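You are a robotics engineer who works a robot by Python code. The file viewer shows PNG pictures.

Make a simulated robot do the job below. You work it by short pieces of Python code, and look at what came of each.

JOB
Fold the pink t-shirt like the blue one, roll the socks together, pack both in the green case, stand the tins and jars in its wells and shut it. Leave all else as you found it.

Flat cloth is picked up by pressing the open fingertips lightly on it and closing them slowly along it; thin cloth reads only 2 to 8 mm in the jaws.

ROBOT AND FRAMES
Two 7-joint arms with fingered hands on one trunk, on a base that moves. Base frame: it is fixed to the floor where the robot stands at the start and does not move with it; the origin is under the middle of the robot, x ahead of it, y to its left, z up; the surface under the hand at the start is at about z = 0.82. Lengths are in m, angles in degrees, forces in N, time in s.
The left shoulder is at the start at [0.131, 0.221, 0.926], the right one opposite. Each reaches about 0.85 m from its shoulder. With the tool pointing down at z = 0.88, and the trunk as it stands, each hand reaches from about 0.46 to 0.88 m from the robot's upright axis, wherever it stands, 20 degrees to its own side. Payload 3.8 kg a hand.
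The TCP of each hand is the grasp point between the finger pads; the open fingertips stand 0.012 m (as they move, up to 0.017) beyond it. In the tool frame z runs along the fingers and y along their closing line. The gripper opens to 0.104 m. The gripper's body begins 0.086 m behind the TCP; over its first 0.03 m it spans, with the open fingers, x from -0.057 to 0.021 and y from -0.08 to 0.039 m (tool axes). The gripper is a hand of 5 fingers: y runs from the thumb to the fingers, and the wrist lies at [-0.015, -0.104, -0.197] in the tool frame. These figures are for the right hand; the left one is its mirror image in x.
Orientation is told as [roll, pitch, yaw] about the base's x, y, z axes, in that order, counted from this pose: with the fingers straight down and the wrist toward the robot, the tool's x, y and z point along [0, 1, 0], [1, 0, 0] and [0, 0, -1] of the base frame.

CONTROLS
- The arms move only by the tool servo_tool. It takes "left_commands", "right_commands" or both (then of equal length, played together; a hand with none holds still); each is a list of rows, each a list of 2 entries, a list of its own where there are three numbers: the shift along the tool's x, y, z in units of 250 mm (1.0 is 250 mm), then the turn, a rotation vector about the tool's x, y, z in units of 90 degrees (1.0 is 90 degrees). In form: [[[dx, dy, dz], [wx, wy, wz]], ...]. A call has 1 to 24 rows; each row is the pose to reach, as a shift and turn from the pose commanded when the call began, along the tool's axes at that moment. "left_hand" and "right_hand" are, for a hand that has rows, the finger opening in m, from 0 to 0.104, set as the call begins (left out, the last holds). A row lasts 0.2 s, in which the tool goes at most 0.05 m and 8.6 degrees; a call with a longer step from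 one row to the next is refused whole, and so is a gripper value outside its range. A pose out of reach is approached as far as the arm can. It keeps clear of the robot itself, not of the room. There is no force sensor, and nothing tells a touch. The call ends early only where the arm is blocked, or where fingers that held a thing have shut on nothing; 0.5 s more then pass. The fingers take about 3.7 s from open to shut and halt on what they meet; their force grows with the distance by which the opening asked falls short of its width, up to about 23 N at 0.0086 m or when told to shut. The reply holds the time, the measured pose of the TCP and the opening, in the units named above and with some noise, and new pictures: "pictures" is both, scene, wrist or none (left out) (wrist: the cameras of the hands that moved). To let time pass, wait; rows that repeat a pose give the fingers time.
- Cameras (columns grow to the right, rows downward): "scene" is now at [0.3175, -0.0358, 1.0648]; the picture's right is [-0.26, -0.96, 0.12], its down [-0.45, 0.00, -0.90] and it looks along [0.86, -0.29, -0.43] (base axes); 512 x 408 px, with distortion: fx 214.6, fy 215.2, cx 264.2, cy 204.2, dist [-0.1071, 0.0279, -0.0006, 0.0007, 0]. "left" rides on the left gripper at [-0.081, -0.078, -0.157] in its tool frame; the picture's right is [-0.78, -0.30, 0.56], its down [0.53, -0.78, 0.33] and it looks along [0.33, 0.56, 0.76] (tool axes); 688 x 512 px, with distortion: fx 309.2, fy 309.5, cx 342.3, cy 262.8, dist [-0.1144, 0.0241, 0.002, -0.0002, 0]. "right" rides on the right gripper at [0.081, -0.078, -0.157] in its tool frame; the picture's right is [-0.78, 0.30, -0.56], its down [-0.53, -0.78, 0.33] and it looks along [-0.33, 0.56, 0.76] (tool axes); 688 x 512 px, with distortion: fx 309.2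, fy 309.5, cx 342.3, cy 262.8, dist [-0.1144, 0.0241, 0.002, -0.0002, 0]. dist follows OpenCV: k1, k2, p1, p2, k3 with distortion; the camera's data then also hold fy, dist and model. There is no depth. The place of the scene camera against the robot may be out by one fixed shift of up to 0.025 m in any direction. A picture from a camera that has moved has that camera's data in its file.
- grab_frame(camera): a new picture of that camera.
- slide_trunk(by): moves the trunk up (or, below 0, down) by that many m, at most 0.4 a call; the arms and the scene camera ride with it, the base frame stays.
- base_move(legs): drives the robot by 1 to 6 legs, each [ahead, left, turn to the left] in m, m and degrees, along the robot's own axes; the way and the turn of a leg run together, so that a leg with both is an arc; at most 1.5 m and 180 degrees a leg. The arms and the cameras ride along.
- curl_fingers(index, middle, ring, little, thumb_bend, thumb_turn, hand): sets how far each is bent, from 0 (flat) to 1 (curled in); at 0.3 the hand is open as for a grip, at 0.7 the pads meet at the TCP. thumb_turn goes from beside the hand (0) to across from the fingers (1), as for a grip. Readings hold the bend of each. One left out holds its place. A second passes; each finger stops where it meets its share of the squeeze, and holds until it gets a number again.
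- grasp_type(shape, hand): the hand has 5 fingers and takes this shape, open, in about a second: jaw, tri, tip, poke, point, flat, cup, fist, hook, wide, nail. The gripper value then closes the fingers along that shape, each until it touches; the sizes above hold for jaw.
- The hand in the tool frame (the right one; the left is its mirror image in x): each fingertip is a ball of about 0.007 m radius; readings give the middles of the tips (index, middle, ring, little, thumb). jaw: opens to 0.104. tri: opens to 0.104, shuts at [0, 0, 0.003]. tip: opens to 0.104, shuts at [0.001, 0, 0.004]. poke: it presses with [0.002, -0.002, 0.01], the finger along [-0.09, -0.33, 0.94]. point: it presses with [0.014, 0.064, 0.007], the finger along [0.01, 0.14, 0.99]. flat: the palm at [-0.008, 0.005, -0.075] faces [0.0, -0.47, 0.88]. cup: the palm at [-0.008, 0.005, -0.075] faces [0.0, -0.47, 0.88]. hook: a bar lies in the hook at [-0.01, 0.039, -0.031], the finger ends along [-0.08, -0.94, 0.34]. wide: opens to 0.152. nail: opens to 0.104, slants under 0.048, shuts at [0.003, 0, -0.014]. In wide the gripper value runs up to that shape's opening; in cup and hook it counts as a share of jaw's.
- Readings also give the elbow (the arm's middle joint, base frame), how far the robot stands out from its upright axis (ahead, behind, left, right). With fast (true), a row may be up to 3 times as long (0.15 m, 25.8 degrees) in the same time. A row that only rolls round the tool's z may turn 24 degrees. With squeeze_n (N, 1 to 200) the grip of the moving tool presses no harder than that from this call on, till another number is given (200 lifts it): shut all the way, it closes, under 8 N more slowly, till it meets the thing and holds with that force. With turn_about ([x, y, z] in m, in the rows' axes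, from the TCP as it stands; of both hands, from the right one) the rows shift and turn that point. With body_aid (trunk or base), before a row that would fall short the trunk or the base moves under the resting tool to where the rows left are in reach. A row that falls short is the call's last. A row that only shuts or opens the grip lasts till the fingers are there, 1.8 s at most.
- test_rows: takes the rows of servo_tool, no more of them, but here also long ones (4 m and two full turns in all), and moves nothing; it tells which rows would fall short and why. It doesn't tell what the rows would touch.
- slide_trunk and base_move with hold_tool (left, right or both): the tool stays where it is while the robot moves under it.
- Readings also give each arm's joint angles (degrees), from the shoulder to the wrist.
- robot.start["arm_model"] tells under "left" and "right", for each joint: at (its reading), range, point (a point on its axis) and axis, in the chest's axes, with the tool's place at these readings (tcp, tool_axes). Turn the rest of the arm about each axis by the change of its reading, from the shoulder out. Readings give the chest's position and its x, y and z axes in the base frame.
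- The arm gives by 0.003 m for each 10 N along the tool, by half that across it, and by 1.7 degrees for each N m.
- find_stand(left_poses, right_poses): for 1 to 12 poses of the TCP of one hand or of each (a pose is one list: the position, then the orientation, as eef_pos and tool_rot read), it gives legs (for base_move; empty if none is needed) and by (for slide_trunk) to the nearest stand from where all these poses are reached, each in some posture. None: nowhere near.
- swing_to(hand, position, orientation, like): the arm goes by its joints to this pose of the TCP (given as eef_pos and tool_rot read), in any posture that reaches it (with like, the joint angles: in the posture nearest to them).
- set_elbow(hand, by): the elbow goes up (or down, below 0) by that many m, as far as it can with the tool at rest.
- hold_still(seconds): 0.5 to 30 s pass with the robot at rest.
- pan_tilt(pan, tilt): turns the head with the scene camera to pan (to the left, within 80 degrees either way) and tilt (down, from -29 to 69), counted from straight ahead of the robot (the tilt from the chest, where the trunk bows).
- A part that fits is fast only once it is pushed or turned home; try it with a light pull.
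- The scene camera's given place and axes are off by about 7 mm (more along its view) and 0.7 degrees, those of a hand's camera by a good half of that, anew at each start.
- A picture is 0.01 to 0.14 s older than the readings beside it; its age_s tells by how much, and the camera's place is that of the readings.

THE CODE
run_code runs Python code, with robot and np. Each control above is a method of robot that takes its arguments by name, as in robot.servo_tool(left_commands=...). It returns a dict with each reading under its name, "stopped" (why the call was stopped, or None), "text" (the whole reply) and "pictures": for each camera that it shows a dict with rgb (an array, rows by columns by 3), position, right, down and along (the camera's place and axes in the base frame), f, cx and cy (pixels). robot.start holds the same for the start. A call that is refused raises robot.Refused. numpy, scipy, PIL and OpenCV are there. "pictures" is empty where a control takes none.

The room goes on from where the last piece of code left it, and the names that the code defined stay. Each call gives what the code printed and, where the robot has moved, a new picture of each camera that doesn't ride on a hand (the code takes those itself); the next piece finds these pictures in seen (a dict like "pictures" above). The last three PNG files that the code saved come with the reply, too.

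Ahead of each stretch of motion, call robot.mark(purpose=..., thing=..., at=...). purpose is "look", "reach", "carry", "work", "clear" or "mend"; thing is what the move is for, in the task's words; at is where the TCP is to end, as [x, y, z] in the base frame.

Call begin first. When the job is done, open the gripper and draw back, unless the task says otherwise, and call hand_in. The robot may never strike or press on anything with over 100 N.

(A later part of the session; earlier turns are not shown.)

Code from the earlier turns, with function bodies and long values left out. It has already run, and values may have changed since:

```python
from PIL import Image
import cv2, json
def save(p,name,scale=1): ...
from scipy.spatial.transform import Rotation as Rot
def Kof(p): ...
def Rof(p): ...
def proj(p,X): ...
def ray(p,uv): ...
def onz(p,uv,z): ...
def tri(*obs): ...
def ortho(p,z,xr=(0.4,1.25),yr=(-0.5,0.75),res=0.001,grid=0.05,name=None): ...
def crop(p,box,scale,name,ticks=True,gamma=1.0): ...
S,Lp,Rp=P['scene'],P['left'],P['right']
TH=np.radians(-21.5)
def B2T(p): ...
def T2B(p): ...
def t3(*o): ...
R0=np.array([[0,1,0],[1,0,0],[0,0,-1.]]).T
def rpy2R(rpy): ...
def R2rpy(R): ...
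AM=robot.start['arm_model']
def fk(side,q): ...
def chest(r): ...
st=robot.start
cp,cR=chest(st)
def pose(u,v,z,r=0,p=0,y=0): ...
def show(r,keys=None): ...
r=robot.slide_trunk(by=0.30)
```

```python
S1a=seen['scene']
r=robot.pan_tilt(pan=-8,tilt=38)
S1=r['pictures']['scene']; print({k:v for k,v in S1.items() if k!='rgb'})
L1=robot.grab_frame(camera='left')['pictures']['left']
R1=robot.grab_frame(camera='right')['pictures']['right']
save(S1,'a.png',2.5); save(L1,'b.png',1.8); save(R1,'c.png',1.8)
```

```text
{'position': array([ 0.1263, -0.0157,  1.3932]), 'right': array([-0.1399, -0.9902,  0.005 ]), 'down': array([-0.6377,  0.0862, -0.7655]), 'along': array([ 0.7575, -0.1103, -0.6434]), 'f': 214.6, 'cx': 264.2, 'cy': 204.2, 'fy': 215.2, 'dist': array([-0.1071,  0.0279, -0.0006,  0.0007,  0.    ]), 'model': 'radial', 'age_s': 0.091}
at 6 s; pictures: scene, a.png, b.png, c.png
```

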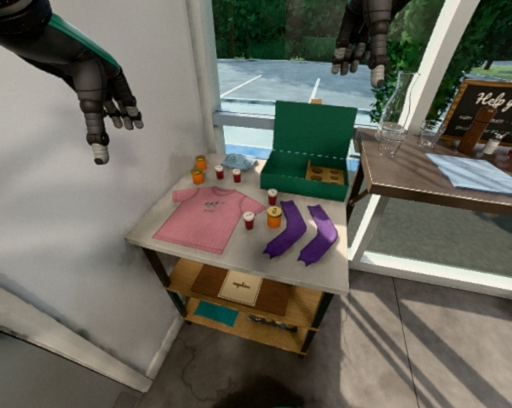

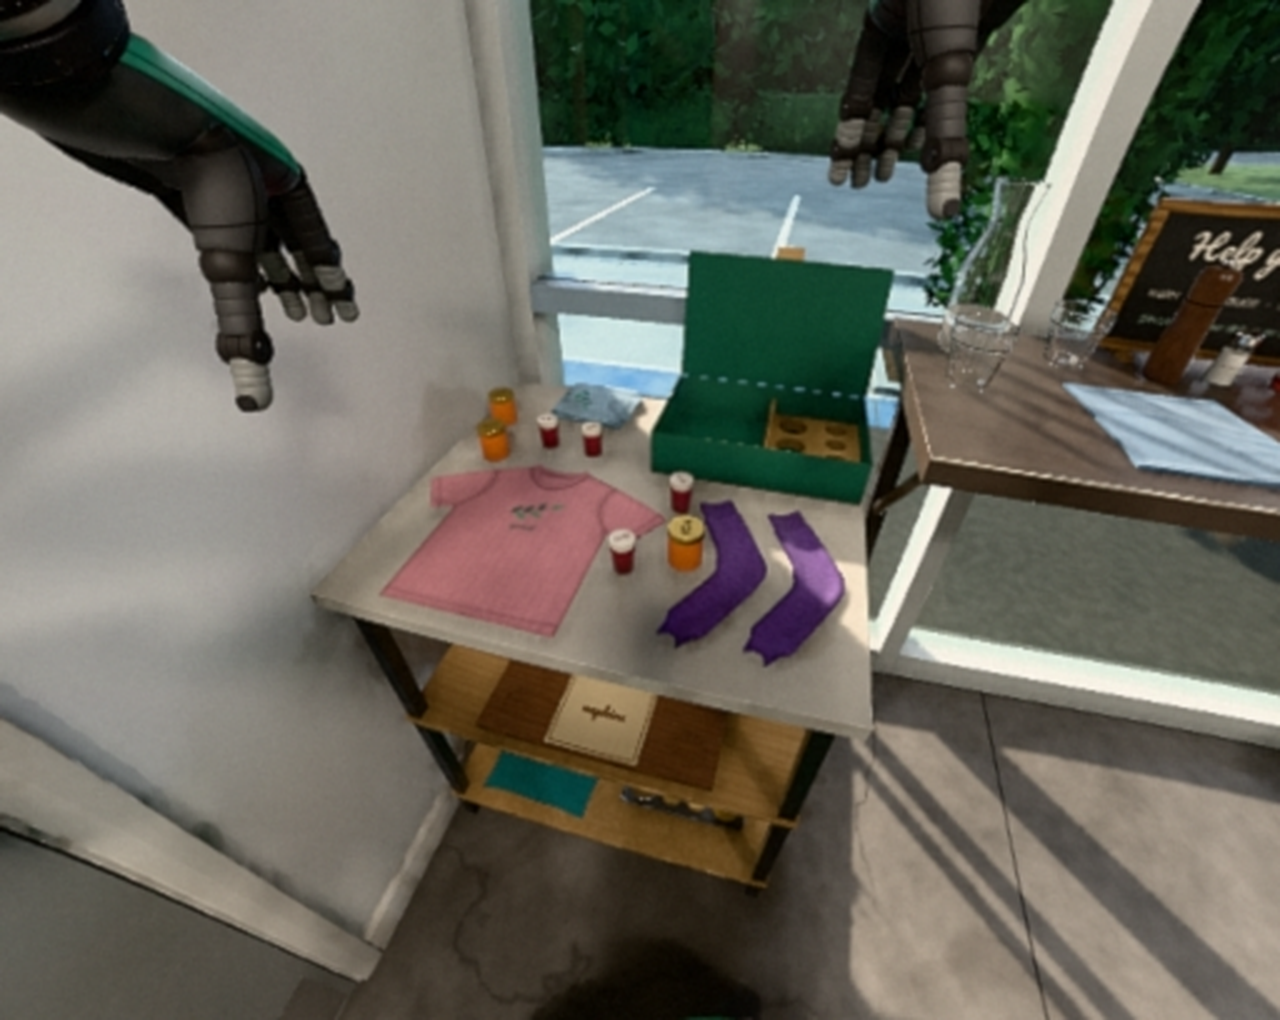

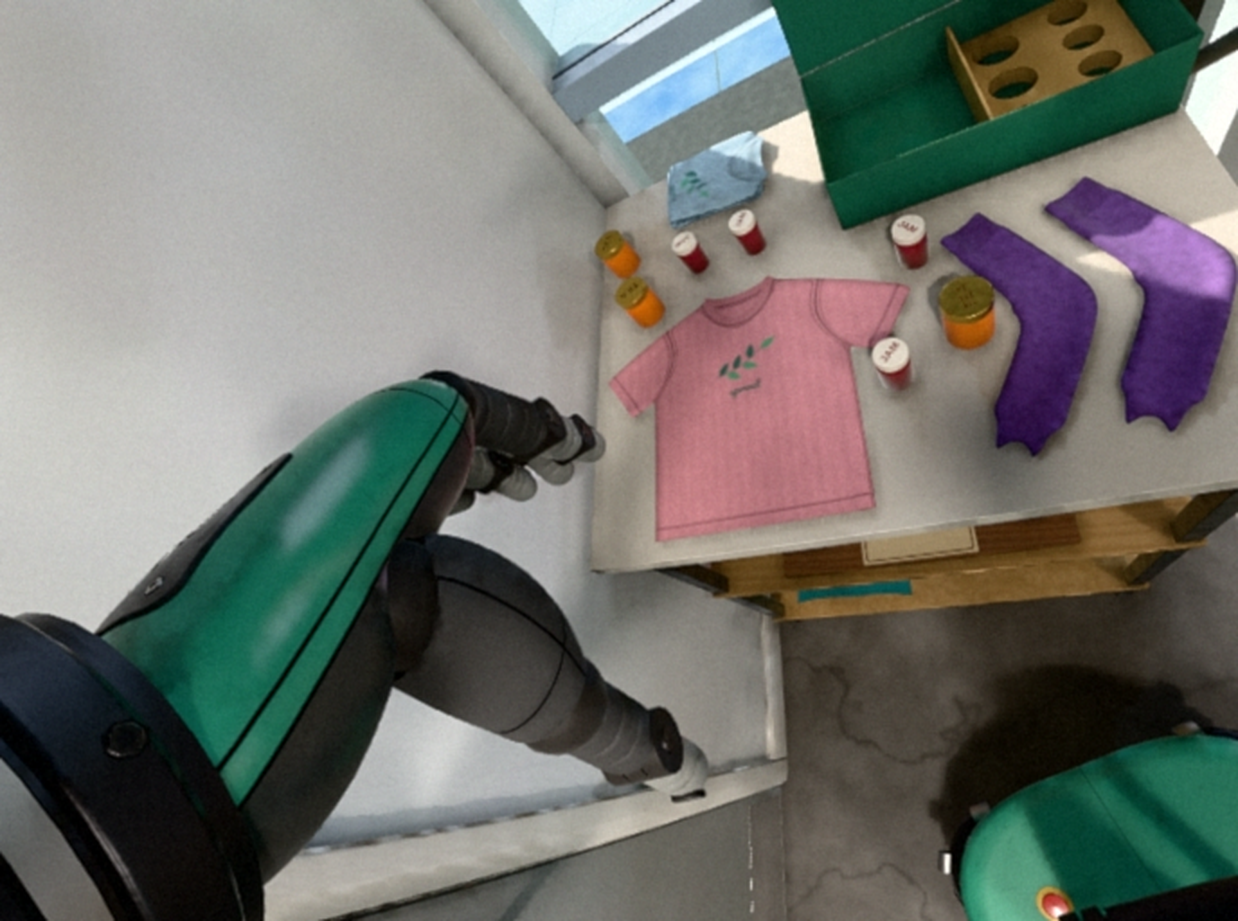

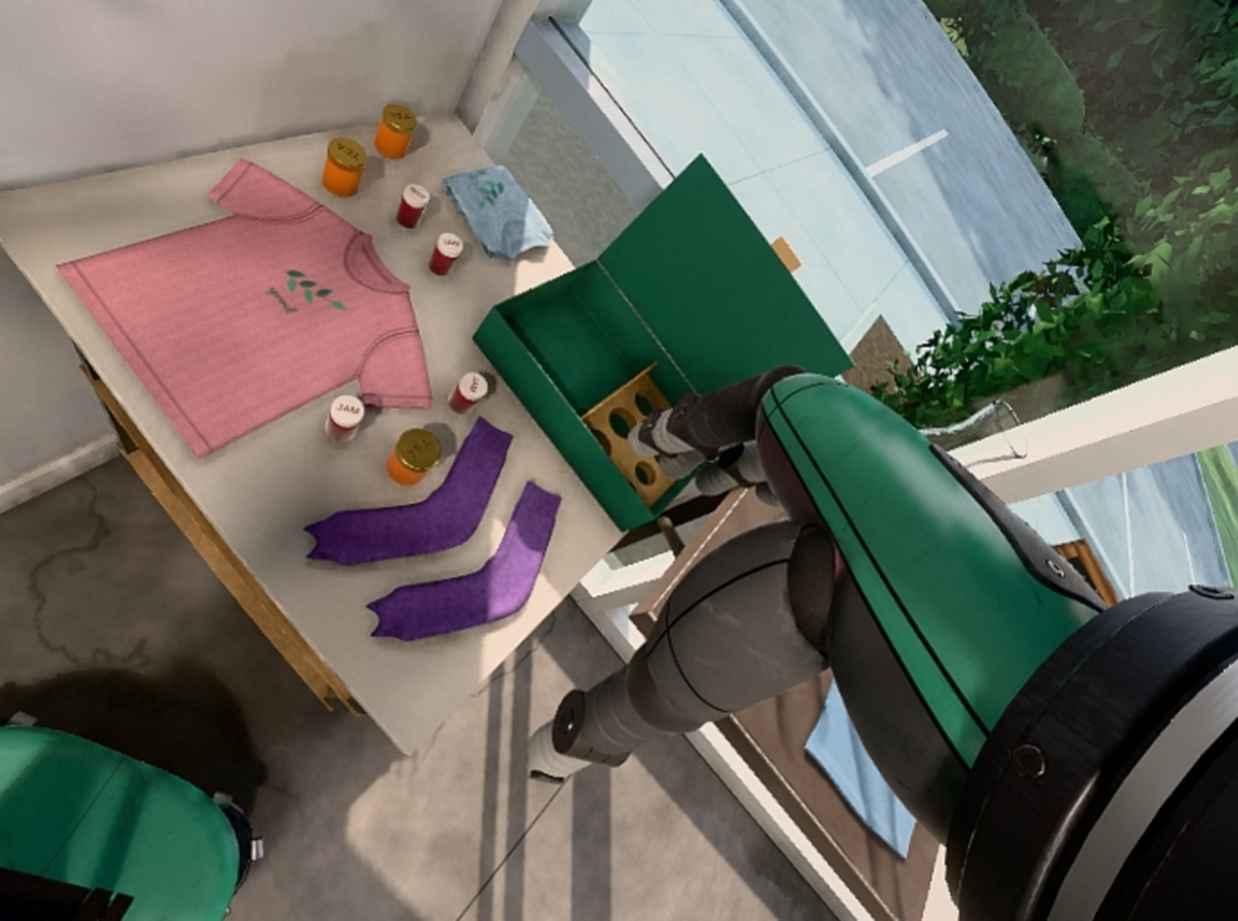

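```python
def orthoT(p,z,ur=(0.45,1.2),vr=(-0.25,0.7),res=0.0008,grid=0.05,name=None,gamma=1.0,pts=None):
    us=np.arange(ur[1],ur[0],-res); vs=np.arange(vr[1],vr[0],-res)
    U,V=np.meshgrid(us,vs,indexing='ij')
    uv=proj(p,T2B(np.stack([U,V,np.full_like(U,z)],-1))).astype(np.float32)
    a=p['rgb']
    if gamma!=1: a=(255*(a/255.)**gamma).astype(np.uint8)
    im=cv2.remap(a,uv[...,0],uv[...,1],cv2.INTER_CUBIC)
    if grid:
        ov=im.copy()
        gu=np.arange(np.ceil(ur[0]/grid-1e-6)*grid,ur[1],grid); gv=np.arange(np.ceil(vr[0]/grid-1e-6)*grid,vr[1],grid)
        for x in gu:
            r=int(round((ur[1]-x)/res)); cv2.line(ov,(0,r),(im.shape[1],r),(255,255,0),1)
        for y in gv:
            c=int(round((vr[1]-y)/res)); cv2.line(ov,(c,0),(c,im.shape[0]),(255,255,0),1)
        im=cv2.addWeighted(im,0.75,ov,0.25,0)
        for x in gu:
            r=int(round((ur[1]-x)/res)); cv2.putText(im,'%.2f'%x,(2,r-2),0,0.4,(255,255,0),1)
        for y in gv:
            c=int(round((vr[1]-y)/res)); cv2.putText(im,'%.2f'%y,(c+1,12),0,0.4,(255,255,0),1)
    if pts is not None:
        for q in pts: cv2.drawMarker(im,(int(round((vr[1]-q[1])/res)),int(round((ur[1]-q[0])/res))),(0,255,255),0,9,1)
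    if name: Image.fromarray(im).save(name)
    return im
print('hemR',t3((Lp,(788/1.8,368/1.8)),(Rp,(176/1.8,298/1.8)),(L1,(875/1.8,507/1.8)),(R1,(200/1.8,457/1.8))))
print('hemL',t3((L1,(657/1.8,541/1.8)),(R1,(57/1.8,266/1.8))))
print('sleeveR',t3((Lp,(848/1.8,65/1.8)),(Rp,(524/1.8,274/1.8)),(L1,(909/1.8,287/1.8)),(R1,(432/1.8,406/1.8))))
print('sleeveL',t3((Lp,(463/1.8,264/1.8)),(L1,(610/1.8,383/1.8)),(R1,(244/1.8,160/1.8))))
print('table FR',t3((Rp,(520/1.8,793/1.8)),(R1,(410/1.8,756/1.8)),(S1,(873/2.5,730/2.5))))
print('table BL',t3((L1,(607/1.8,207/1.8)),(R1,(455/1.8,112/1.8))))
print('counter',t3((S,(428,135)),(S1,(932/2.5,462/2.5)),(S1a,(343,352))))
orthoT(L1,0.817,name='a.png'); orthoT(R1,0.817,name='b.png')
a=Image.fromarray(L1['rgb']).crop((360,60,440,135)).resize((720,675),Image.BICUBIC)
b=Image.fromarray(R1['rgb']).crop((235,80,315,155)).resize((720,675),Image.BICUBIC)
Image.fromarray(np.hstack([np.array(a),np.array(b)])).save('c.png')
```

```text
hemR (array([0.5259, 0.2704, 0.8091]), [0.0021, 0.001, 0.0033, 0.0042])
hemL (array([0.5367, 0.5579, 0.7827]), [0.0047, 0.0047])
sleeveR (array([0.7884, 0.18  , 0.8167]), [0.0017, 0.0015, 0.0027, 0.0026])
sleeveL (array([0.7864, 0.6062, 0.8306]), [0.003, 0.0049, 0.0078])
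table FR (array([ 0.5006, -0.1525,  0.7623]), [0.0018, 0.0046, 0.0042])
table BL (array([1.1888, 0.6226, 0.8272]), [0.0048, 0.0048])
counter (array([ 0.6726, -0.1519,  1.0565]), [0.0074, 0.0044, 0.0031])
at 6 s; pictures: a.png, b.png, c.png
```

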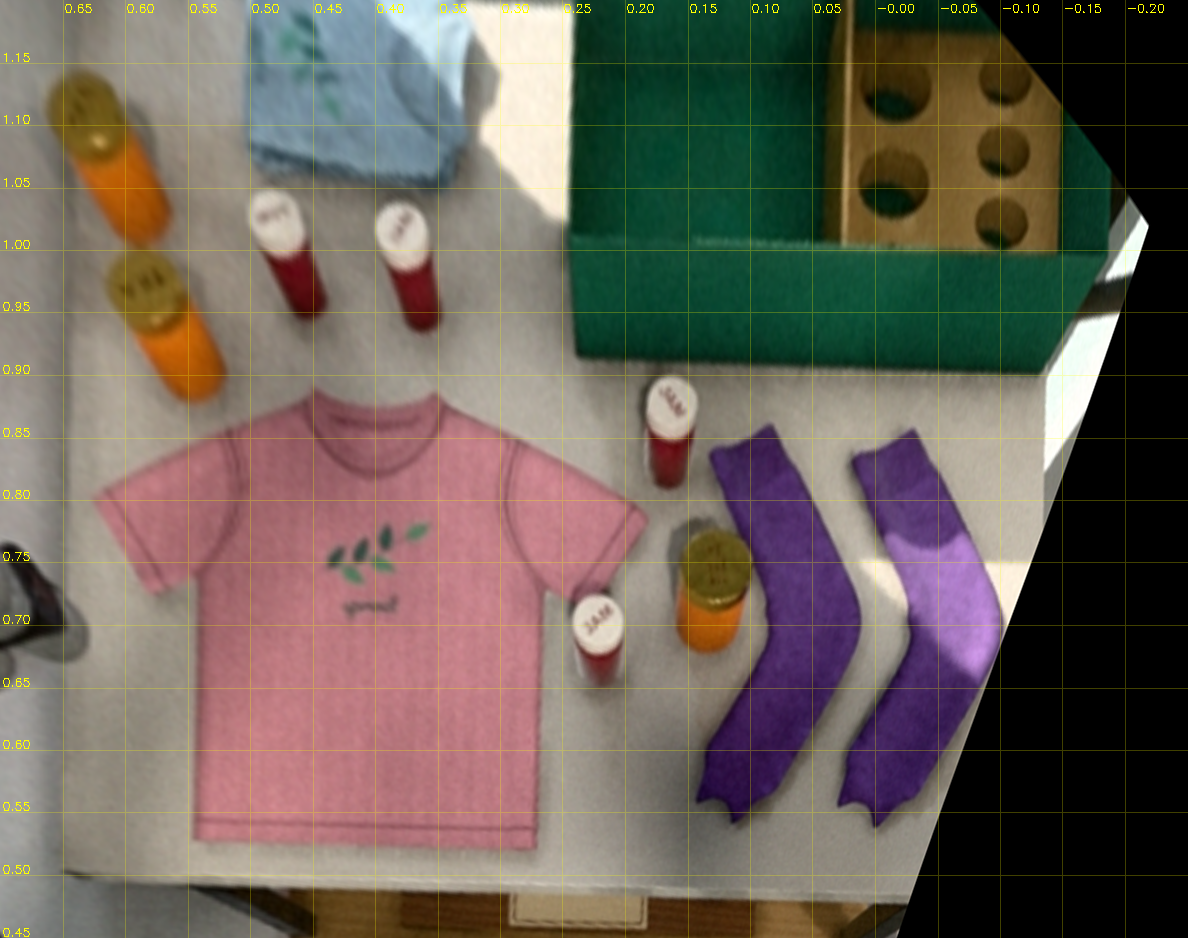

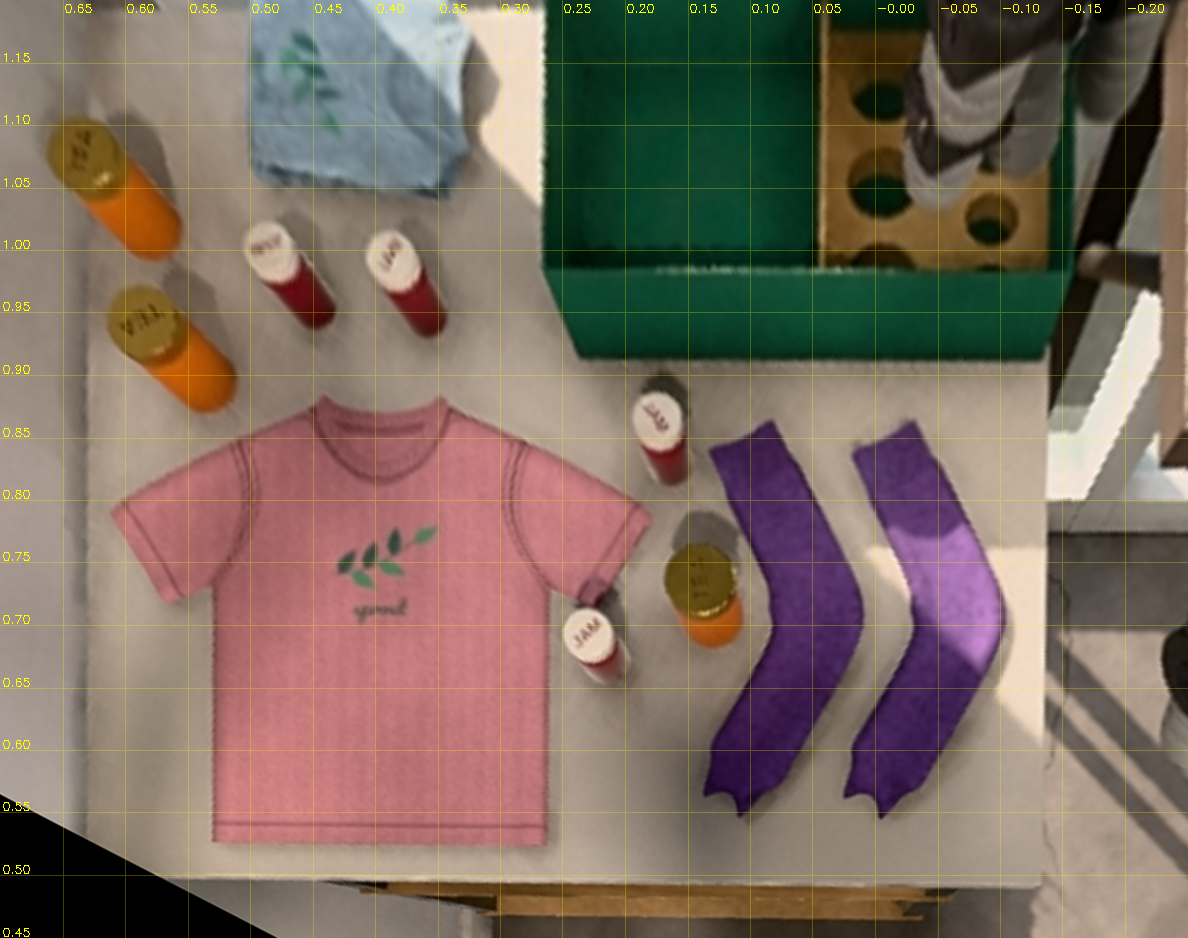

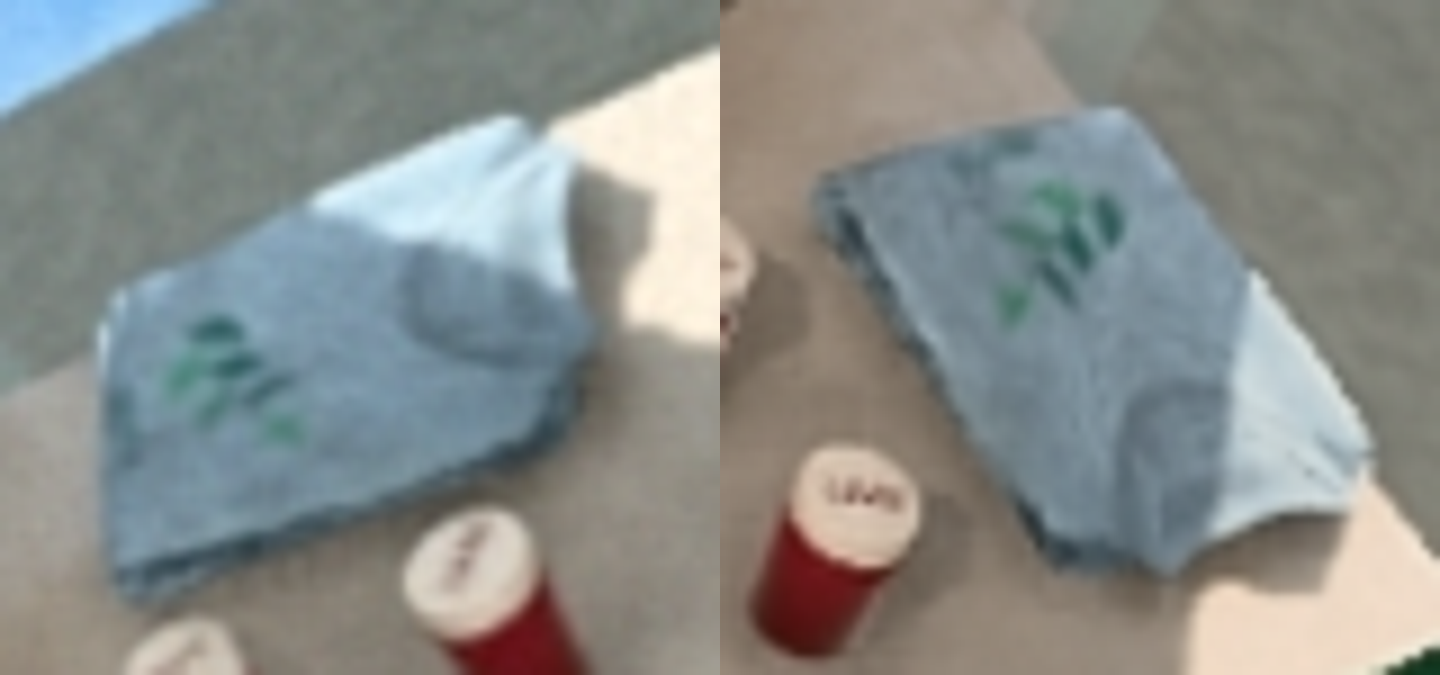

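```python
print('base bracket L',tri((Lp,(928/1.8,908/1.8)),(L1,(945/1.8,862/1.8))))
print('base bracket R',tri((Rp,(258/1.8,895/1.8)),(R1,(255/1.8,848/1.8))))
print('base front L',tri((Lp,(975/1.8,843/1.8)),(L1,(978/1.8,812/1.8))))
print('base front R',tri((Rp,(213/1.8,835/1.8)),(R1,(225/1.8,800/1.8))))
for z in (0.2,0.3):
    print(z,[onz(L1,np.array(uv)/1.8,z).round(3) for uv in [(965,830),(1050,785),(1150,742),(1230,738)]], [onz(R1,np.array(uv)/1.8,z).round(3) for uv in [(10,727),(100,747),(200,795),(238,850)]])
print('leg bottom R',B2T(onz(S1,(752/2.5,888/2.5),0)),'leg bottom L',B2T(onz(S1,(466/2.5,806/2.5),0)))
print('shelf low L',t3((Lp,(722/1.8,598/1.8)),(L1,(780/1.8,620/1.8)),(S1,(458/2.5,795/2.5))))
print('shelf mid L',t3((Lp,(628/1.8,562/1.8)),(L1,(716/1.8,596/1.8)),(S1,(408/2.5,718/2.5))))
print('door frame foot',B2T(onz(S1,(368/2.5,980/2.5),0)),B2T(onz(L1,(787/1.8,778/1.8),0)))
print('counter corner',t3((S,(428,135)),(S1,(932/2.5,462/2.5)),(R1,(648/1.8,612/1.8))))
for uv in [(932,462),(905,335),(1100,487),(1275,512),(975,385),(975,345)]:
    print(uv,B2T(onz(S1,np.array(uv)/2.5,1.05)))
crop(R1,(300,240,460,400),7,'a.png',gamma=0.8)
crop(S1,(330,100,450,230),8,'b.png',gamma=0.8)
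```

```text
base bracket L (array([0.1621, 0.2895, 0.1388]), [0.0008, 0.0008])
base bracket R (array([ 0.1538, -0.3002,  0.0803]), [0.0014, 0.0014])
base front L (array([0.2136, 0.1944, 0.1119]), [0.0029, 0.0029])
base front R (array([ 0.223 , -0.1942,  0.1633]), [0.005, 0.005])
0.2 [array([0.207, 0.223, 0.2  ]), array([0.223, 0.061, 0.2  ]), array([ 0.227, -0.106,  0.2  ]), array([ 0.195, -0.201,  0.2  ])] [array([0.215, 0.16 , 0.2  ]), array([0.233, 0.03 , 0.2  ]), array([ 0.222, -0.154,  0.2  ]), array([ 0.164, -0.26 ,  0.2  ])]
0.3 [array([0.22, 0.21, 0.3 ]), array([0.235, 0.062, 0.3  ]), array([ 0.238, -0.092,  0.3  ]), array([ 0.209, -0.179,  0.3  ])] [array([0.229, 0.138, 0.3  ]), array([0.246, 0.019, 0.3  ]), array([ 0.236, -0.151,  0.3  ]), array([ 0.182, -0.249,  0.3  ])]
leg bottom R [ 0.4957 -0.0992  0.    ] leg bottom L [0.5039 0.6172 0.    ]
shelf low L (array([ 0.5438,  0.6708, -0.0277]), [0.0201, 0.0105, 0.0138])
shelf mid L (array([0.5384, 0.664 , 0.38  ]), [0.0118, 0.0067, 0.0109])
door frame foot [0.1259 0.6488 0.    ] [ 0.1685  0.6665 -0.    ]
counter corner (array([ 0.6941, -0.1551,  1.0528]), [0.0061, 0.0121, 0.0111])
(932, 462) [ 0.6796 -0.1588  1.05  ]
(905, 335) [ 1.0768 -0.175   1.05  ]
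(1100, 487) [ 0.6792 -0.3487  1.05  ]
(1275, 512) [ 0.6797 -0.5365  1.05  ]
(975, 385) [ 0.9076 -0.2561  1.05  ]
(975, 345) [ 1.0707 -0.2916  1.05  ]
at 6 s; pictures: a.png, b.png
```

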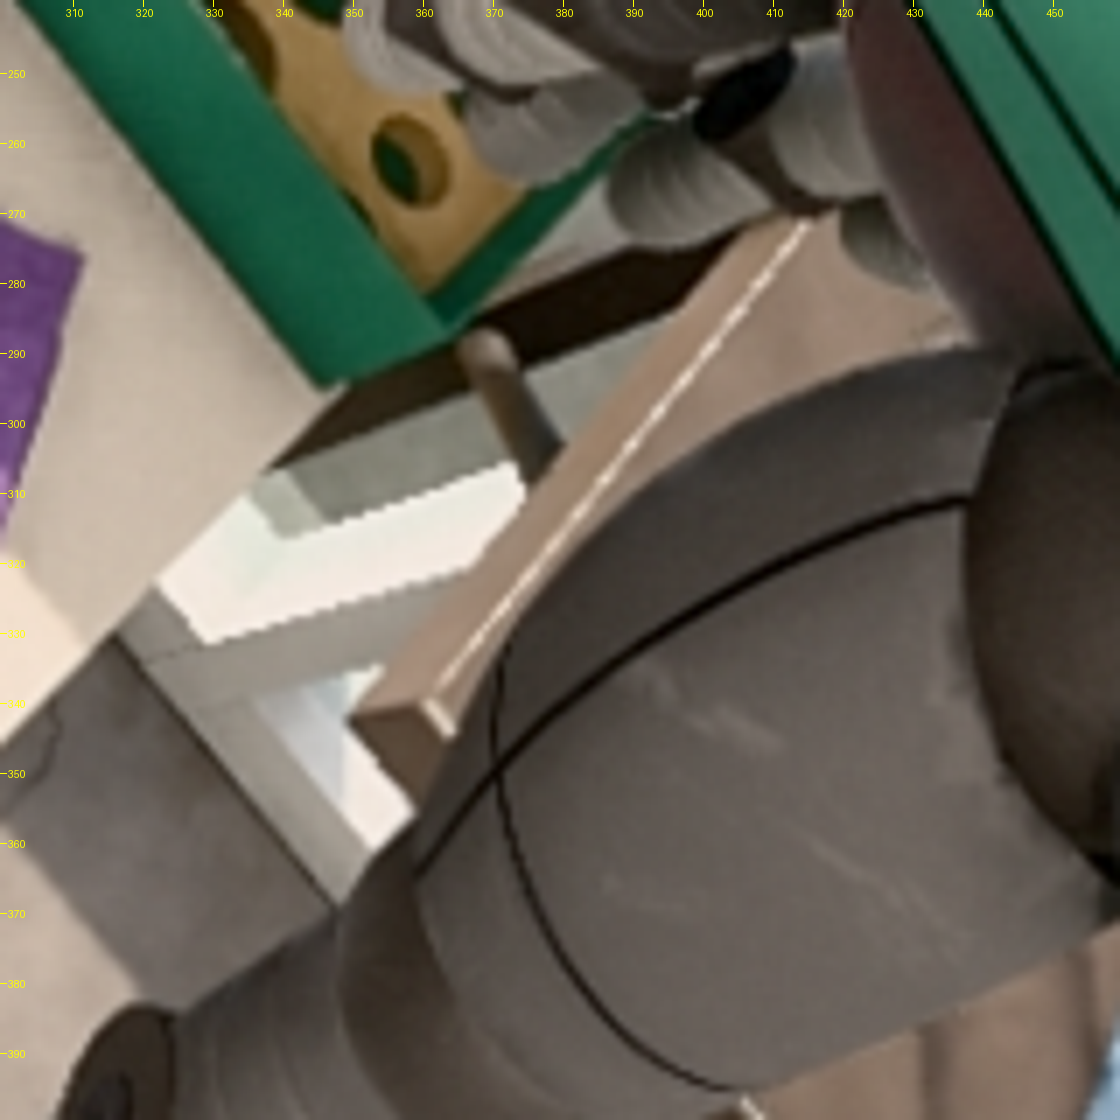

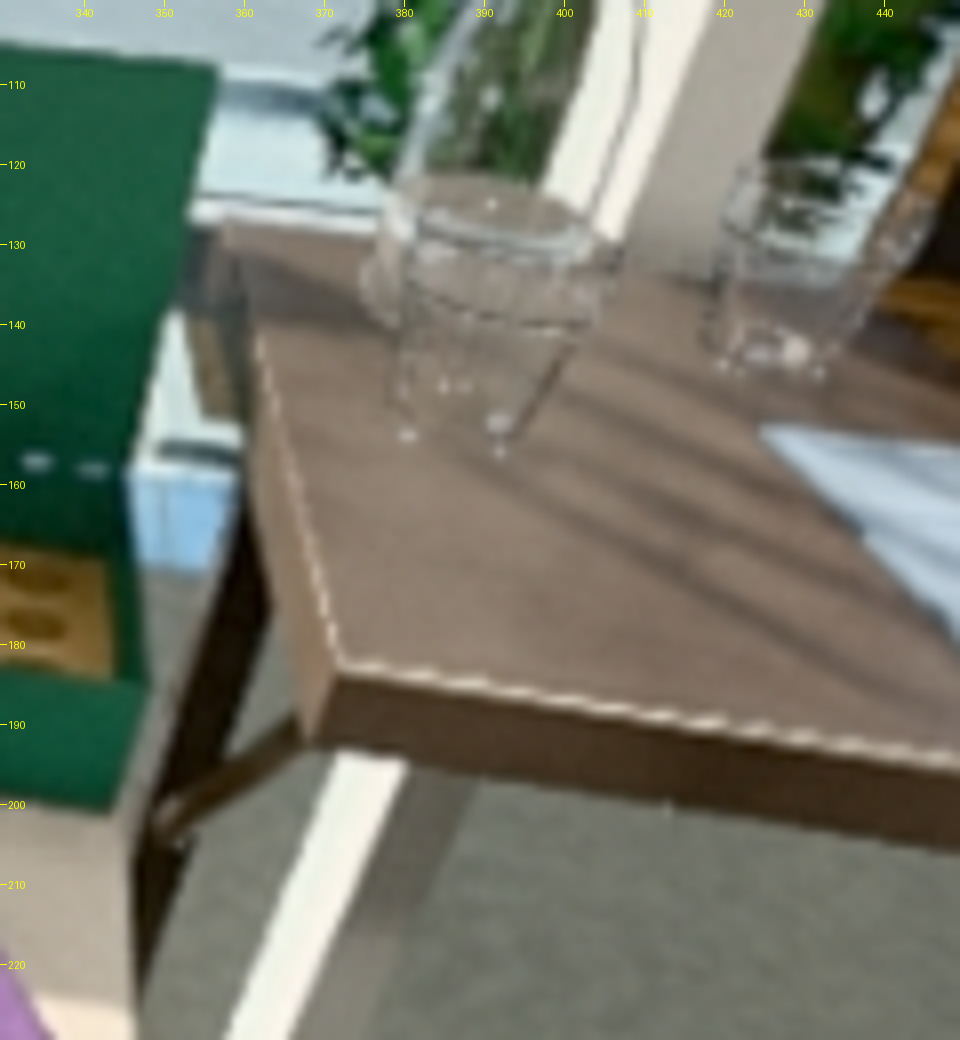

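```python
RzT=Rot.from_euler('z',TH).as_matrix()
def oriT(yaw=0,pitch=0,roll=0):
    # table frame; pitch>0: fingers point forward (away from wrist); roll>0: fingers point to the hand's left
    return Rot.from_euler('z',yaw,degrees=True).as_matrix()@Rot.from_euler('y',-pitch,degrees=True).as_matrix()@Rot.from_euler('x',roll,degrees=True).as_matrix()@R0
def chest_model(u,v,h,s):
    Rb=Rot.from_euler('z',h,degrees=True).as_matrix()
    return np.array([u,v,0])+Rb@np.array([0.095-0.379*s,0,0.943+1.096*s]), Rb@Rot.from_euler('y',25.5-78*s,degrees=True).as_matrix()
def chestT(r):
    return B2T(r['chest position']), RzT.T@np.array(r['chest axes']).T
LIM=np.array(AM['left']['range'])
def rodr(a,t):
    K=np.array([[0,-a[2],a[1]],[a[2],0,-a[0]],[-a[1],a[0],0]]); return np.eye(3)+np.sin(t)*K+(1-np.cos(t))*K@K
_A={s:(np.array(AM[s]['axis'])/np.linalg.norm(AM[s]['axis'],axis=1)[:,None],np.array(AM[s]['point']),np.array(AM[s]['at']),np.array(AM[s]['tcp']),Rot.from_matrix(np.array(AM[s]['tool_axes']).T).as_matrix()) for s in AM}
def fk(side,q):
    A,Pn,at,tcp,TA=_A[side]; R=np.eye(3); t=np.zeros(3); pts=np.zeros((7,3));axs=np.zeros((7,3))
    for i in range(7):
        pts[i]=R@Pn[i]+t; axs[i]=R@A[i]
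        Ri=rodr(A[i],np.radians(q[i]-at[i])); t=R@(Pn[i]-Ri@Pn[i])+t; R=R@Ri
    return R@tcp+t,R@TA,pts,axs
def ik(side,C,p,R,q0,iters=60,qref=None,kn=0.0):
    cp,cR=C; pc=cR.T@(np.array(p)-cp); Rc=cR.T@R; q=np.array(q0,float)
    for it in range(iters):
        P_,R_,pts,ax=fk(side,q)
        e=np.r_[pc-P_,0.3*Rot.from_matrix(Rc@R_.T).as_rotvec()]
        if np.linalg.norm(e)<2e-4 and (kn==0 or it>25): break
        J=np.vstack([np.cross(ax,P_-pts).T,0.3*ax.T])
        free=np.ones(7,bool)
        for _ in range(3):
            Jf=J*free; Ji=Jf.T@np.linalg.inv(Jf@Jf.T+1e-4*np.eye(6)); dq=Ji@e
            if kn and qref is not None: dq+=kn*((np.eye(7)-Ji@Jf)@(np.radians(np.array(qref)-q)*free))
            hit=((q>=LIM[:,1]-0.01)&(dq>0))|((q<=LIM[:,0]+0.01)&(dq<0))
            if not (hit&free).any(): break
            free&=~hit
        dq*=min(1,0.3/max(1e-9,np.abs(dq).max()))
        q=np.clip(q+np.degrees(dq),LIM[:,0],LIM[:,1])
    P_,R_,pts,ax=fk(side,q)
    err=np.linalg.norm(np.r_[pc-P_,0.3*Rot.from_matrix(Rc@R_.T).as_rotvec()])
    return q,err,pts@cR.T+cp
QN={'left':[30,20,-20,90,0,-40,0],'right':[30,20,-20,90,0,-40,0]}
def study(stand,side,poses,q0=None,kn=0.1):
    C=chest_model(*stand); q=np.array(q0 if q0 is not None else QN[side],float)
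    for p,o in poses:
        q,err,pts=ik(side,C,p,oriT(*o),q,qref=QN[side],kn=kn)
        print(side[0],p,o,'err %.3f'%err,q.round(0),'elb',pts[3].round(2),'wr',pts[5].round(2))
LP=[((.555,.285,.83),(55,0)),((.555,.25,1.22),(65,40)),((.555,.52,.92),(65,30)),((.555,.42,.84),(60,25)),((.555,.52,.83),(70,0))]
RP=[((.785,.225,.83),(65,0)),((.785,.25,1.28),(65,40)),((.785,.52,.97),(65,30)),((.785,.36,.84),(65,25)),((.785,.575,.83),(90,0))]
for stand in [(0.18,0.15,30,0.15),(0.17,0.10,35,0.2),(0.19,0.18,21.5,0.15)]:
    print(stand); study(stand,'left',LP); study(stand,'right',RP)
```

```text
(0.18, 0.15, 30, 0.15)
l (0.555, 0.285, 0.83) (55, 0) err 0.000 [  15.  -22.  -52.  113.  -53. -110.   49.] elb [0.22 0.28 0.84] wr [0.48 0.21 1.03]
l (0.555, 0.25, 1.22) (65, 40) err 0.137 [  63.  -23.  -60.  116.  -71. -115.   28.] elb [0.38 0.36 0.94] wr [0.43 0.16 1.19]
l (0.555, 0.52, 0.92) (65, 30) err 0.000 [ 23.  -6. -34. 127. -60. -94.  39.] elb [0.22 0.37 0.82] wr [0.46 0.35 1.04]
l (0.555, 0.42, 0.84) (60, 25) err 0.000 [ 12.  -7. -46. 121. -65. -93.  51.] elb [0.17 0.34 0.81] wr [0.45 0.27 0.97]
l (0.555, 0.52, 0.83) (70, 0) err 0.000 [  27.  -13.  -19.  116.  -41. -106.   39.] elb [0.25 0.36 0.83] wr [0.51 0.43 1.03]
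r (0.785, 0.225, 0.83) (65, 0) err 0.000 [ 36.  34.  -8. 106.  51. -85. -15.] elb [ 0.54 -0.08  0.88] wr [0.75 0.12 1.03]
r (0.785, 0.25, 1.28) (65, 40) err 0.000 [ 85.  27.   1.  99.  61. -93.  -3.] elb [0.65 0.01 1.04] wr [0.71 0.06 1.36]
r (0.785, 0.52, 0.97) (65, 30) err 0.000 [ 60.   2. -22.  84.  30. -60.  -7.] elb [0.56 0.11 0.92] wr [0.72 0.34 1.09]
r (0.785, 0.36, 0.84) (65, 25) err 0.000 [ 35.  25. -16. 103.  46. -55. -15.] elb [ 0.52 -0.04  0.86] wr [0.72 0.19 0.97]
r (0.785, 0.575, 0.83) (90, 0) err 0.030 [ 95. -17.  -8.   3.  33. -58. -51.] elb [0.55 0.21 1.09] wr [0.77 0.45 1.03]
(0.17, 0.1, 35, 0.2)
l (0.555, 0.285, 0.83) (55, 0) err 0.000 [ 13. -19. -44. 105. -45. -98.  49.] elb [0.19 0.24 0.89] wr [0.48 0.21 1.03]
l (0.555, 0.25, 1.22) (65, 40) err 0.084 [  56.  -23.  -59.  112.  -65. -115.   34.] elb [0.33 0.32 0.99] wr [0.43 0.12 1.24]
l (0.555, 0.52, 0.92) (65, 30) err 0.000 [ 21.  -4. -29. 113. -52. -82.  47.] elb [0.18 0.33 0.88] wr [0.46 0.35 1.04]
l (0.555, 0.42, 0.84) (60, 25) err 0.000 [ 11.  -6. -40. 110. -57. -80.  56.] elb [0.14 0.29 0.87] wr [0.45 0.27 0.97]
l (0.555, 0.52, 0.83) (70, 0) err 0.000 [ 28.  -9. -17.  99. -32. -94.  43.] elb [0.22 0.34 0.89] wr [0.51 0.43 1.03]
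r (0.785, 0.225, 0.83) (65, 0) err 0.000 [ 32.  31. -10.  95.  46. -76. -17.] elb [ 0.53 -0.1   0.93] wr [0.75 0.12 1.03]
r (0.785, 0.25, 1.28) (65, 40) err 0.000 [ 71.  28.   1. 103.  57. -86.  -4.] elb [ 0.62 -0.02  1.06] wr [0.71 0.06 1.36]
r (0.785, 0.52, 0.97) (65, 30) err 0.000 [ 58.   2. -21.  69.  30. -48. -11.] elb [0.54 0.09 0.98] wr [0.72 0.34 1.09]
r (0.785, 0.36, 0.84) (65, 25) err 0.000 [ 33.  23. -18.  89.  44. -45. -18.] elb [ 0.51 -0.06  0.92] wr [0.72 0.19 0.97]
r (0.785, 0.575, 0.83) (90, 0) err 0.084 [ 77. -11. -26.  21.  39. -58. -43.] elb [0.53 0.16 1.07] wr [0.73 0.42 1.03]
(0.19, 0.18, 21.5, 0.15)
l (0.555, 0.285, 0.83) (55, 0) err 0.000 [  12.  -21.  -51.  118.  -58. -113.   52.] elb [0.23 0.3  0.83] wr [0.48 0.21 1.03]
l (0.555, 0.25, 1.22) (65, 40) err 0.140 [  59.  -23.  -60.  117.  -84. -115.   23.] elb [0.41 0.36 0.93] wr [0.44 0.16 1.19]
l (0.555, 0.52, 0.92) (65, 30) err 0.000 [ 17.  -3. -33. 135. -66. -98.  40.] elb [0.23 0.4  0.81] wr [0.46 0.35 1.04]
l (0.555, 0.42, 0.84) (60, 25) err 0.000 [  8.  -4. -46. 127. -70. -98.  54.] elb [0.19 0.37 0.81] wr [0.45 0.27 0.97]
l (0.555, 0.52, 0.83) (70, 0) err 0.000 [  19.  -12.  -16.  127.  -46. -108.   38.] elb [0.26 0.37 0.82] wr [0.51 0.43 1.03]
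r (0.785, 0.225, 0.83) (65, 0) err 0.000 [ 42.  28. -14. 102.  50. -86. -19.] elb [ 0.53 -0.06  0.88] wr [0.75 0.12 1.03]
r (0.785, 0.25, 1.28) (65, 40) err 0.000 [ 87.  20.  -2.  97.  62. -92.  -5.] elb [0.63 0.01 1.05] wr [0.71 0.06 1.36]
r (0.785, 0.52, 0.97) (65, 30) err 0.000 [ 61.  -4. -26.  82.  31. -59. -10.] elb [0.55 0.12 0.92] wr [0.72 0.34 1.09]
r (0.785, 0.36, 0.84) (65, 25) err 0.000 [ 39.  19. -21. 100.  47. -56. -19.] elb [ 0.51 -0.02  0.86] wr [0.72 0.19 0.97]
r (0.785, 0.575, 0.83) (90, 0) err 0.041 [ 95. -23. -10.   2.  34. -58. -52.] elb [0.55 0.21 1.09] wr [0.78 0.44 1.03]
at 6 s; pictures: none, as the robot has not moved
```

```python
def segs_clear(pts,p,R,side):
    # sample spheres of the arm (table frame) -> clearance to wall, counter, table
    sp=[]
    for a,b,rad in [(pts[1],pts[3],0.055),(pts[3],pts[5],0.048),(pts[5],p+R@np.array([0,-0.03,-0.11]),0.045)]:
        for t in np.linspace(0,1,6): sp.append((a+(b-a)*t,rad))
    sg=1 if side=='right' else -1
    sp.append((p+R@np.array([sg*0.081,-0.085,-0.165]),0.03))
    def box(c,lo,hi): return np.linalg.norm(np.maximum(0,np.maximum(np.array(lo)-c,c-np.array(hi))))
    wall=min(0.65-c[1]-r for c,r in sp)
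    cnt=min(box(c,(0.675,-2,0.97),(1.2,-0.152,1.055))-r for c,r in sp)
    tab=min(box(c,(0.49,-0.14,0.78),(1.2,0.66,0.82))-r for c,r in sp)
    return wall,cnt,tab
QN={'left':[35,30,-25,90,30,-50,20],'right':[35,30,-25,90,30,-50,0]}
def study(stand,side,poses,q0=None,kn=0.1,verbose=True):
    C=chest_model(*stand) if len(stand)==4 else stand; q=np.array(q0 if q0 is not None else QN[side],float); out=[]
    for p,o in poses:
        R=oriT(*o); q,err,pts=ik(side,C,p,R,q,qref=QN[side],kn=kn,iters=40)
        cl=segs_clear(pts,np.array(p),R,side); mg=np.minimum(q-LIM[:,0],LIM[:,1]-q).min()
        lat=abs((C[1].T@(pts[3]-C[0]))[1])
        out.append((err,mg,lat,*cl))
        if verbose: print(side[0],p,o,'err %.3f mg %d lat %.2f'%(err,mg,lat),'clr',np.round(cl,2),q.round(0),'elb',pts[3].round(2))
    return np.array(out)
LP=[((.555,.285,.83),(50,0)),((.555,.25,1.22),(55,25)),((.555,.51,.92),(60,30)),((.555,.42,.84),(60,25))]
RP=[((.785,.225,.83),(60,0)),((.785,.25,1.28),(60,25)),((.785,.50,.97),(60,30)),((.785,.36,.84),(60,25))]
for stand in [(0.15,0.0,45,0.2),(0.15,-0.05,50,0.15),(0.15,0.03,45,0.25),(0.14,0.05,50,0.2)]:
    print(stand); study(stand,'left',LP); study(stand,'right',RP)
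```

```text
(0.15, 0.0, 45, 0.2)
l (0.555, 0.285, 0.83) (50, 0) err 0.000 mg 18 lat 0.18 clr [0.32 0.31 0.08] [ 39.  -4. -52.  96. -11. -96.  54.] elb [0.17 0.28 0.91]
l (0.555, 0.25, 1.22) (55, 25) err 0.051 mg 0 lat 0.09 clr [0.32 0.36 0.25] [  73.  -23.  -43.  100.  -25. -115.   39.] elb [0.3  0.28 1.06]
l (0.555, 0.51, 0.92) (60, 30) err 0.000 mg 31 lat 0.25 clr [0.17 0.47 0.14] [ 42.   9. -39.  97. -26. -76.  54.] elb [0.14 0.34 0.92]
l (0.555, 0.42, 0.84) (60, 25) err 0.000 mg 27 lat 0.22 clr [0.25 0.39 0.06] [ 35.   4. -48.  95. -33. -79.  62.] elb [0.13 0.3  0.9 ]
r (0.785, 0.225, 0.83) (60, 0) err 0.000 mg 46 lat 0.39 clr [0.41 0.05 0.08] [ 38.  38. -19.  89.  44. -68.  -0.] elb [ 0.57 -0.14  0.96]
r (0.785, 0.25, 1.28) (60, 25) err 0.000 mg 22 lat 0.38 clr [0.42 0.08 0.25] [ 86.  34. -14.  88.  49. -93.   4.] elb [ 0.63 -0.05  1.13]
r (0.785, 0.5, 0.97) (60, 30) err 0.000 mg 30 lat 0.25 clr [0.18 0.18 0.14] [ 66.   8. -27.  57.  23. -41.   5.] elb [0.55 0.05 1.02]
r (0.785, 0.36, 0.84) (60, 25) err 0.000 mg 47 lat 0.33 clr [0.31 0.1  0.06] [ 40.  24. -22.  81.  30. -39.   2.] elb [ 0.54 -0.08  0.93]
(0.15, -0.05, 50, 0.15)
l (0.555, 0.285, 0.83) (50, 0) err 0.000 mg 14 lat 0.17 clr [0.34 0.31 0.08] [  50.   -6.  -50.   97.   -5. -100.   49.] elb [0.19 0.26 0.88]
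l (0.555, 0.25, 1.22) (55, 25) err 0.043 mg 0 lat 0.09 clr [0.33 0.36 0.27] [  96.  -23.  -39.   87.   -8. -115.   42.] elb [0.3  0.27 1.08]
l (0.555, 0.51, 0.92) (60, 30) err 0.000 mg 29 lat 0.23 clr [0.17 0.47 0.14] [ 55.   6. -38.  94. -19. -76.  48.] elb [0.15 0.32 0.89]
l (0.555, 0.42, 0.84) (60, 25) err 0.000 mg 25 lat 0.21 clr [0.25 0.39 0.06] [ 44.   2. -45.  97. -27. -80.  54.] elb [0.15 0.27 0.86]
r (0.785, 0.225, 0.83) (60, 0) err 0.000 mg 38 lat 0.41 clr [0.41 0.04 0.04] [ 44.  41. -15.  95.  43. -76.   5.] elb [ 0.6  -0.15  0.92]
r (0.785, 0.25, 1.28) (60, 25) err 0.000 mg 17 lat 0.37 clr [0.42 0.08 0.23] [101.  31. -16.  80.  44. -97.   4.] elb [ 0.64 -0.03  1.11]
r (0.785, 0.5, 0.97) (60, 30) err 0.000 mg 32 lat 0.26 clr [0.18 0.16 0.11] [ 75.  10. -25.  58.  20. -47.   9.] elb [0.57 0.05 0.98]
r (0.785, 0.36, 0.84) (60, 25) err 0.000 mg 48 lat 0.34 clr [0.31 0.1  0.01] [ 45.  26. -18.  87.  26. -48.   8.] elb [ 0.57 -0.08  0.89]
(0.15, 0.03, 45, 0.25)
l (0.555, 0.285, 0.83) (50, 0) err 0.000 mg 17 lat 0.17 clr [0.32 0.31 0.08] [ 32.  -6. -54.  87. -14. -88.  59.] elb [0.16 0.28 0.96]
l (0.555, 0.25, 1.22) (55, 25) err 0.035 mg 0 lat 0.09 clr [0.32 0.36 0.28] [  62.  -23.  -50.  102.  -28. -115.   44.] elb [0.28 0.28 1.08]
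l (0.555, 0.51, 0.92) (60, 30) err 0.000 mg 30 lat 0.24 clr [0.17 0.47 0.14] [ 36.   7. -44.  90. -31. -71.  62.] elb [0.13 0.34 0.97]
l (0.555, 0.42, 0.84) (60, 25) err 0.000 mg 25 lat 0.21 clr [0.25 0.39 0.06] [ 30.   3. -52.  85. -37. -74.  71.] elb [0.13 0.3  0.95]
r (0.785, 0.225, 0.83) (60, 0) err 0.000 mg 55 lat 0.39 clr [0.41 0.07 0.08] [ 31.  38. -20.  83.  45. -60.  -5.] elb [ 0.54 -0.13  1.01]
r (0.785, 0.25, 1.28) (60, 25) err 0.000 mg 27 lat 0.40 clr [0.42 0.08 0.27] [ 71.  40. -11.  95.  52. -87.   4.] elb [ 0.62 -0.07  1.14]
r (0.785, 0.5, 0.97) (60, 30) err 0.000 mg 32 lat 0.26 clr [0.18 0.19 0.18] [ 58.  10. -27.  55.  26. -34.   1.] elb [0.53 0.05 1.05]
r (0.785, 0.36, 0.84) (60, 25) err 0.000 mg 48 lat 0.34 clr [0.31 0.12 0.06] [ 34.  26. -24.  73.  36. -30.  -4.] elb [ 0.52 -0.07  0.99]
(0.14, 0.05, 50, 0.2)
l (0.555, 0.285, 0.83) (50, 0) err 0.000 mg 9 lat 0.13 clr [0.3  0.31 0.08] [ 39. -13. -59.  89. -14. -96.  57.] elb [0.17 0.29 0.92]
l (0.555, 0.25, 1.22) (55, 25) err 0.000 mg 0 lat 0.12 clr [0.23 0.36 0.44] [ 123.  -14.  -72.   87.   48. -115.   89.] elb [0.24 0.36 1.27]
l (0.555, 0.51, 0.92) (60, 30) err 0.000 mg 26 lat 0.21 clr [0.17 0.47 0.14] [ 47.   3. -51.  93. -27. -80.  60.] elb [0.14 0.38 0.93]
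l (0.555, 0.42, 0.84) (60, 25) err 0.000 mg 19 lat 0.18 clr [0.25 0.39 0.06] [ 37.  -4. -56.  90. -36. -82.  65.] elb [0.13 0.32 0.9 ]
r (0.785, 0.225, 0.83) (60, 0) err 0.000 mg 46 lat 0.44 clr [0.41 0.06 0.08] [ 21.  49.  -4.  98.  52. -66.  -1.] elb [ 0.56 -0.14  0.97]
r (0.785, 0.25, 1.28) (60, 25) err 0.000 mg 19 lat 0.43 clr [0.42 0.08 0.24] [ 80.  48.  -7.  94.  57. -95.   4.] elb [ 0.64 -0.03  1.12]
r (0.785, 0.5, 0.97) (60, 30) err 0.000 mg 44 lat 0.32 clr [0.18 0.18 0.1 ] [ 55.  21. -21.  77.  26. -47.   6.] elb [0.56 0.05 0.98]
r (0.785, 0.36, 0.84) (60, 25) err 0.000 mg 51 lat 0.39 clr [0.31 0.1  0.06] [ 27.  36. -13.  92.  36. -39.   3.] elb [ 0.54 -0.08  0.93]
at 6 s; pictures: none, as the robot has not moved
```

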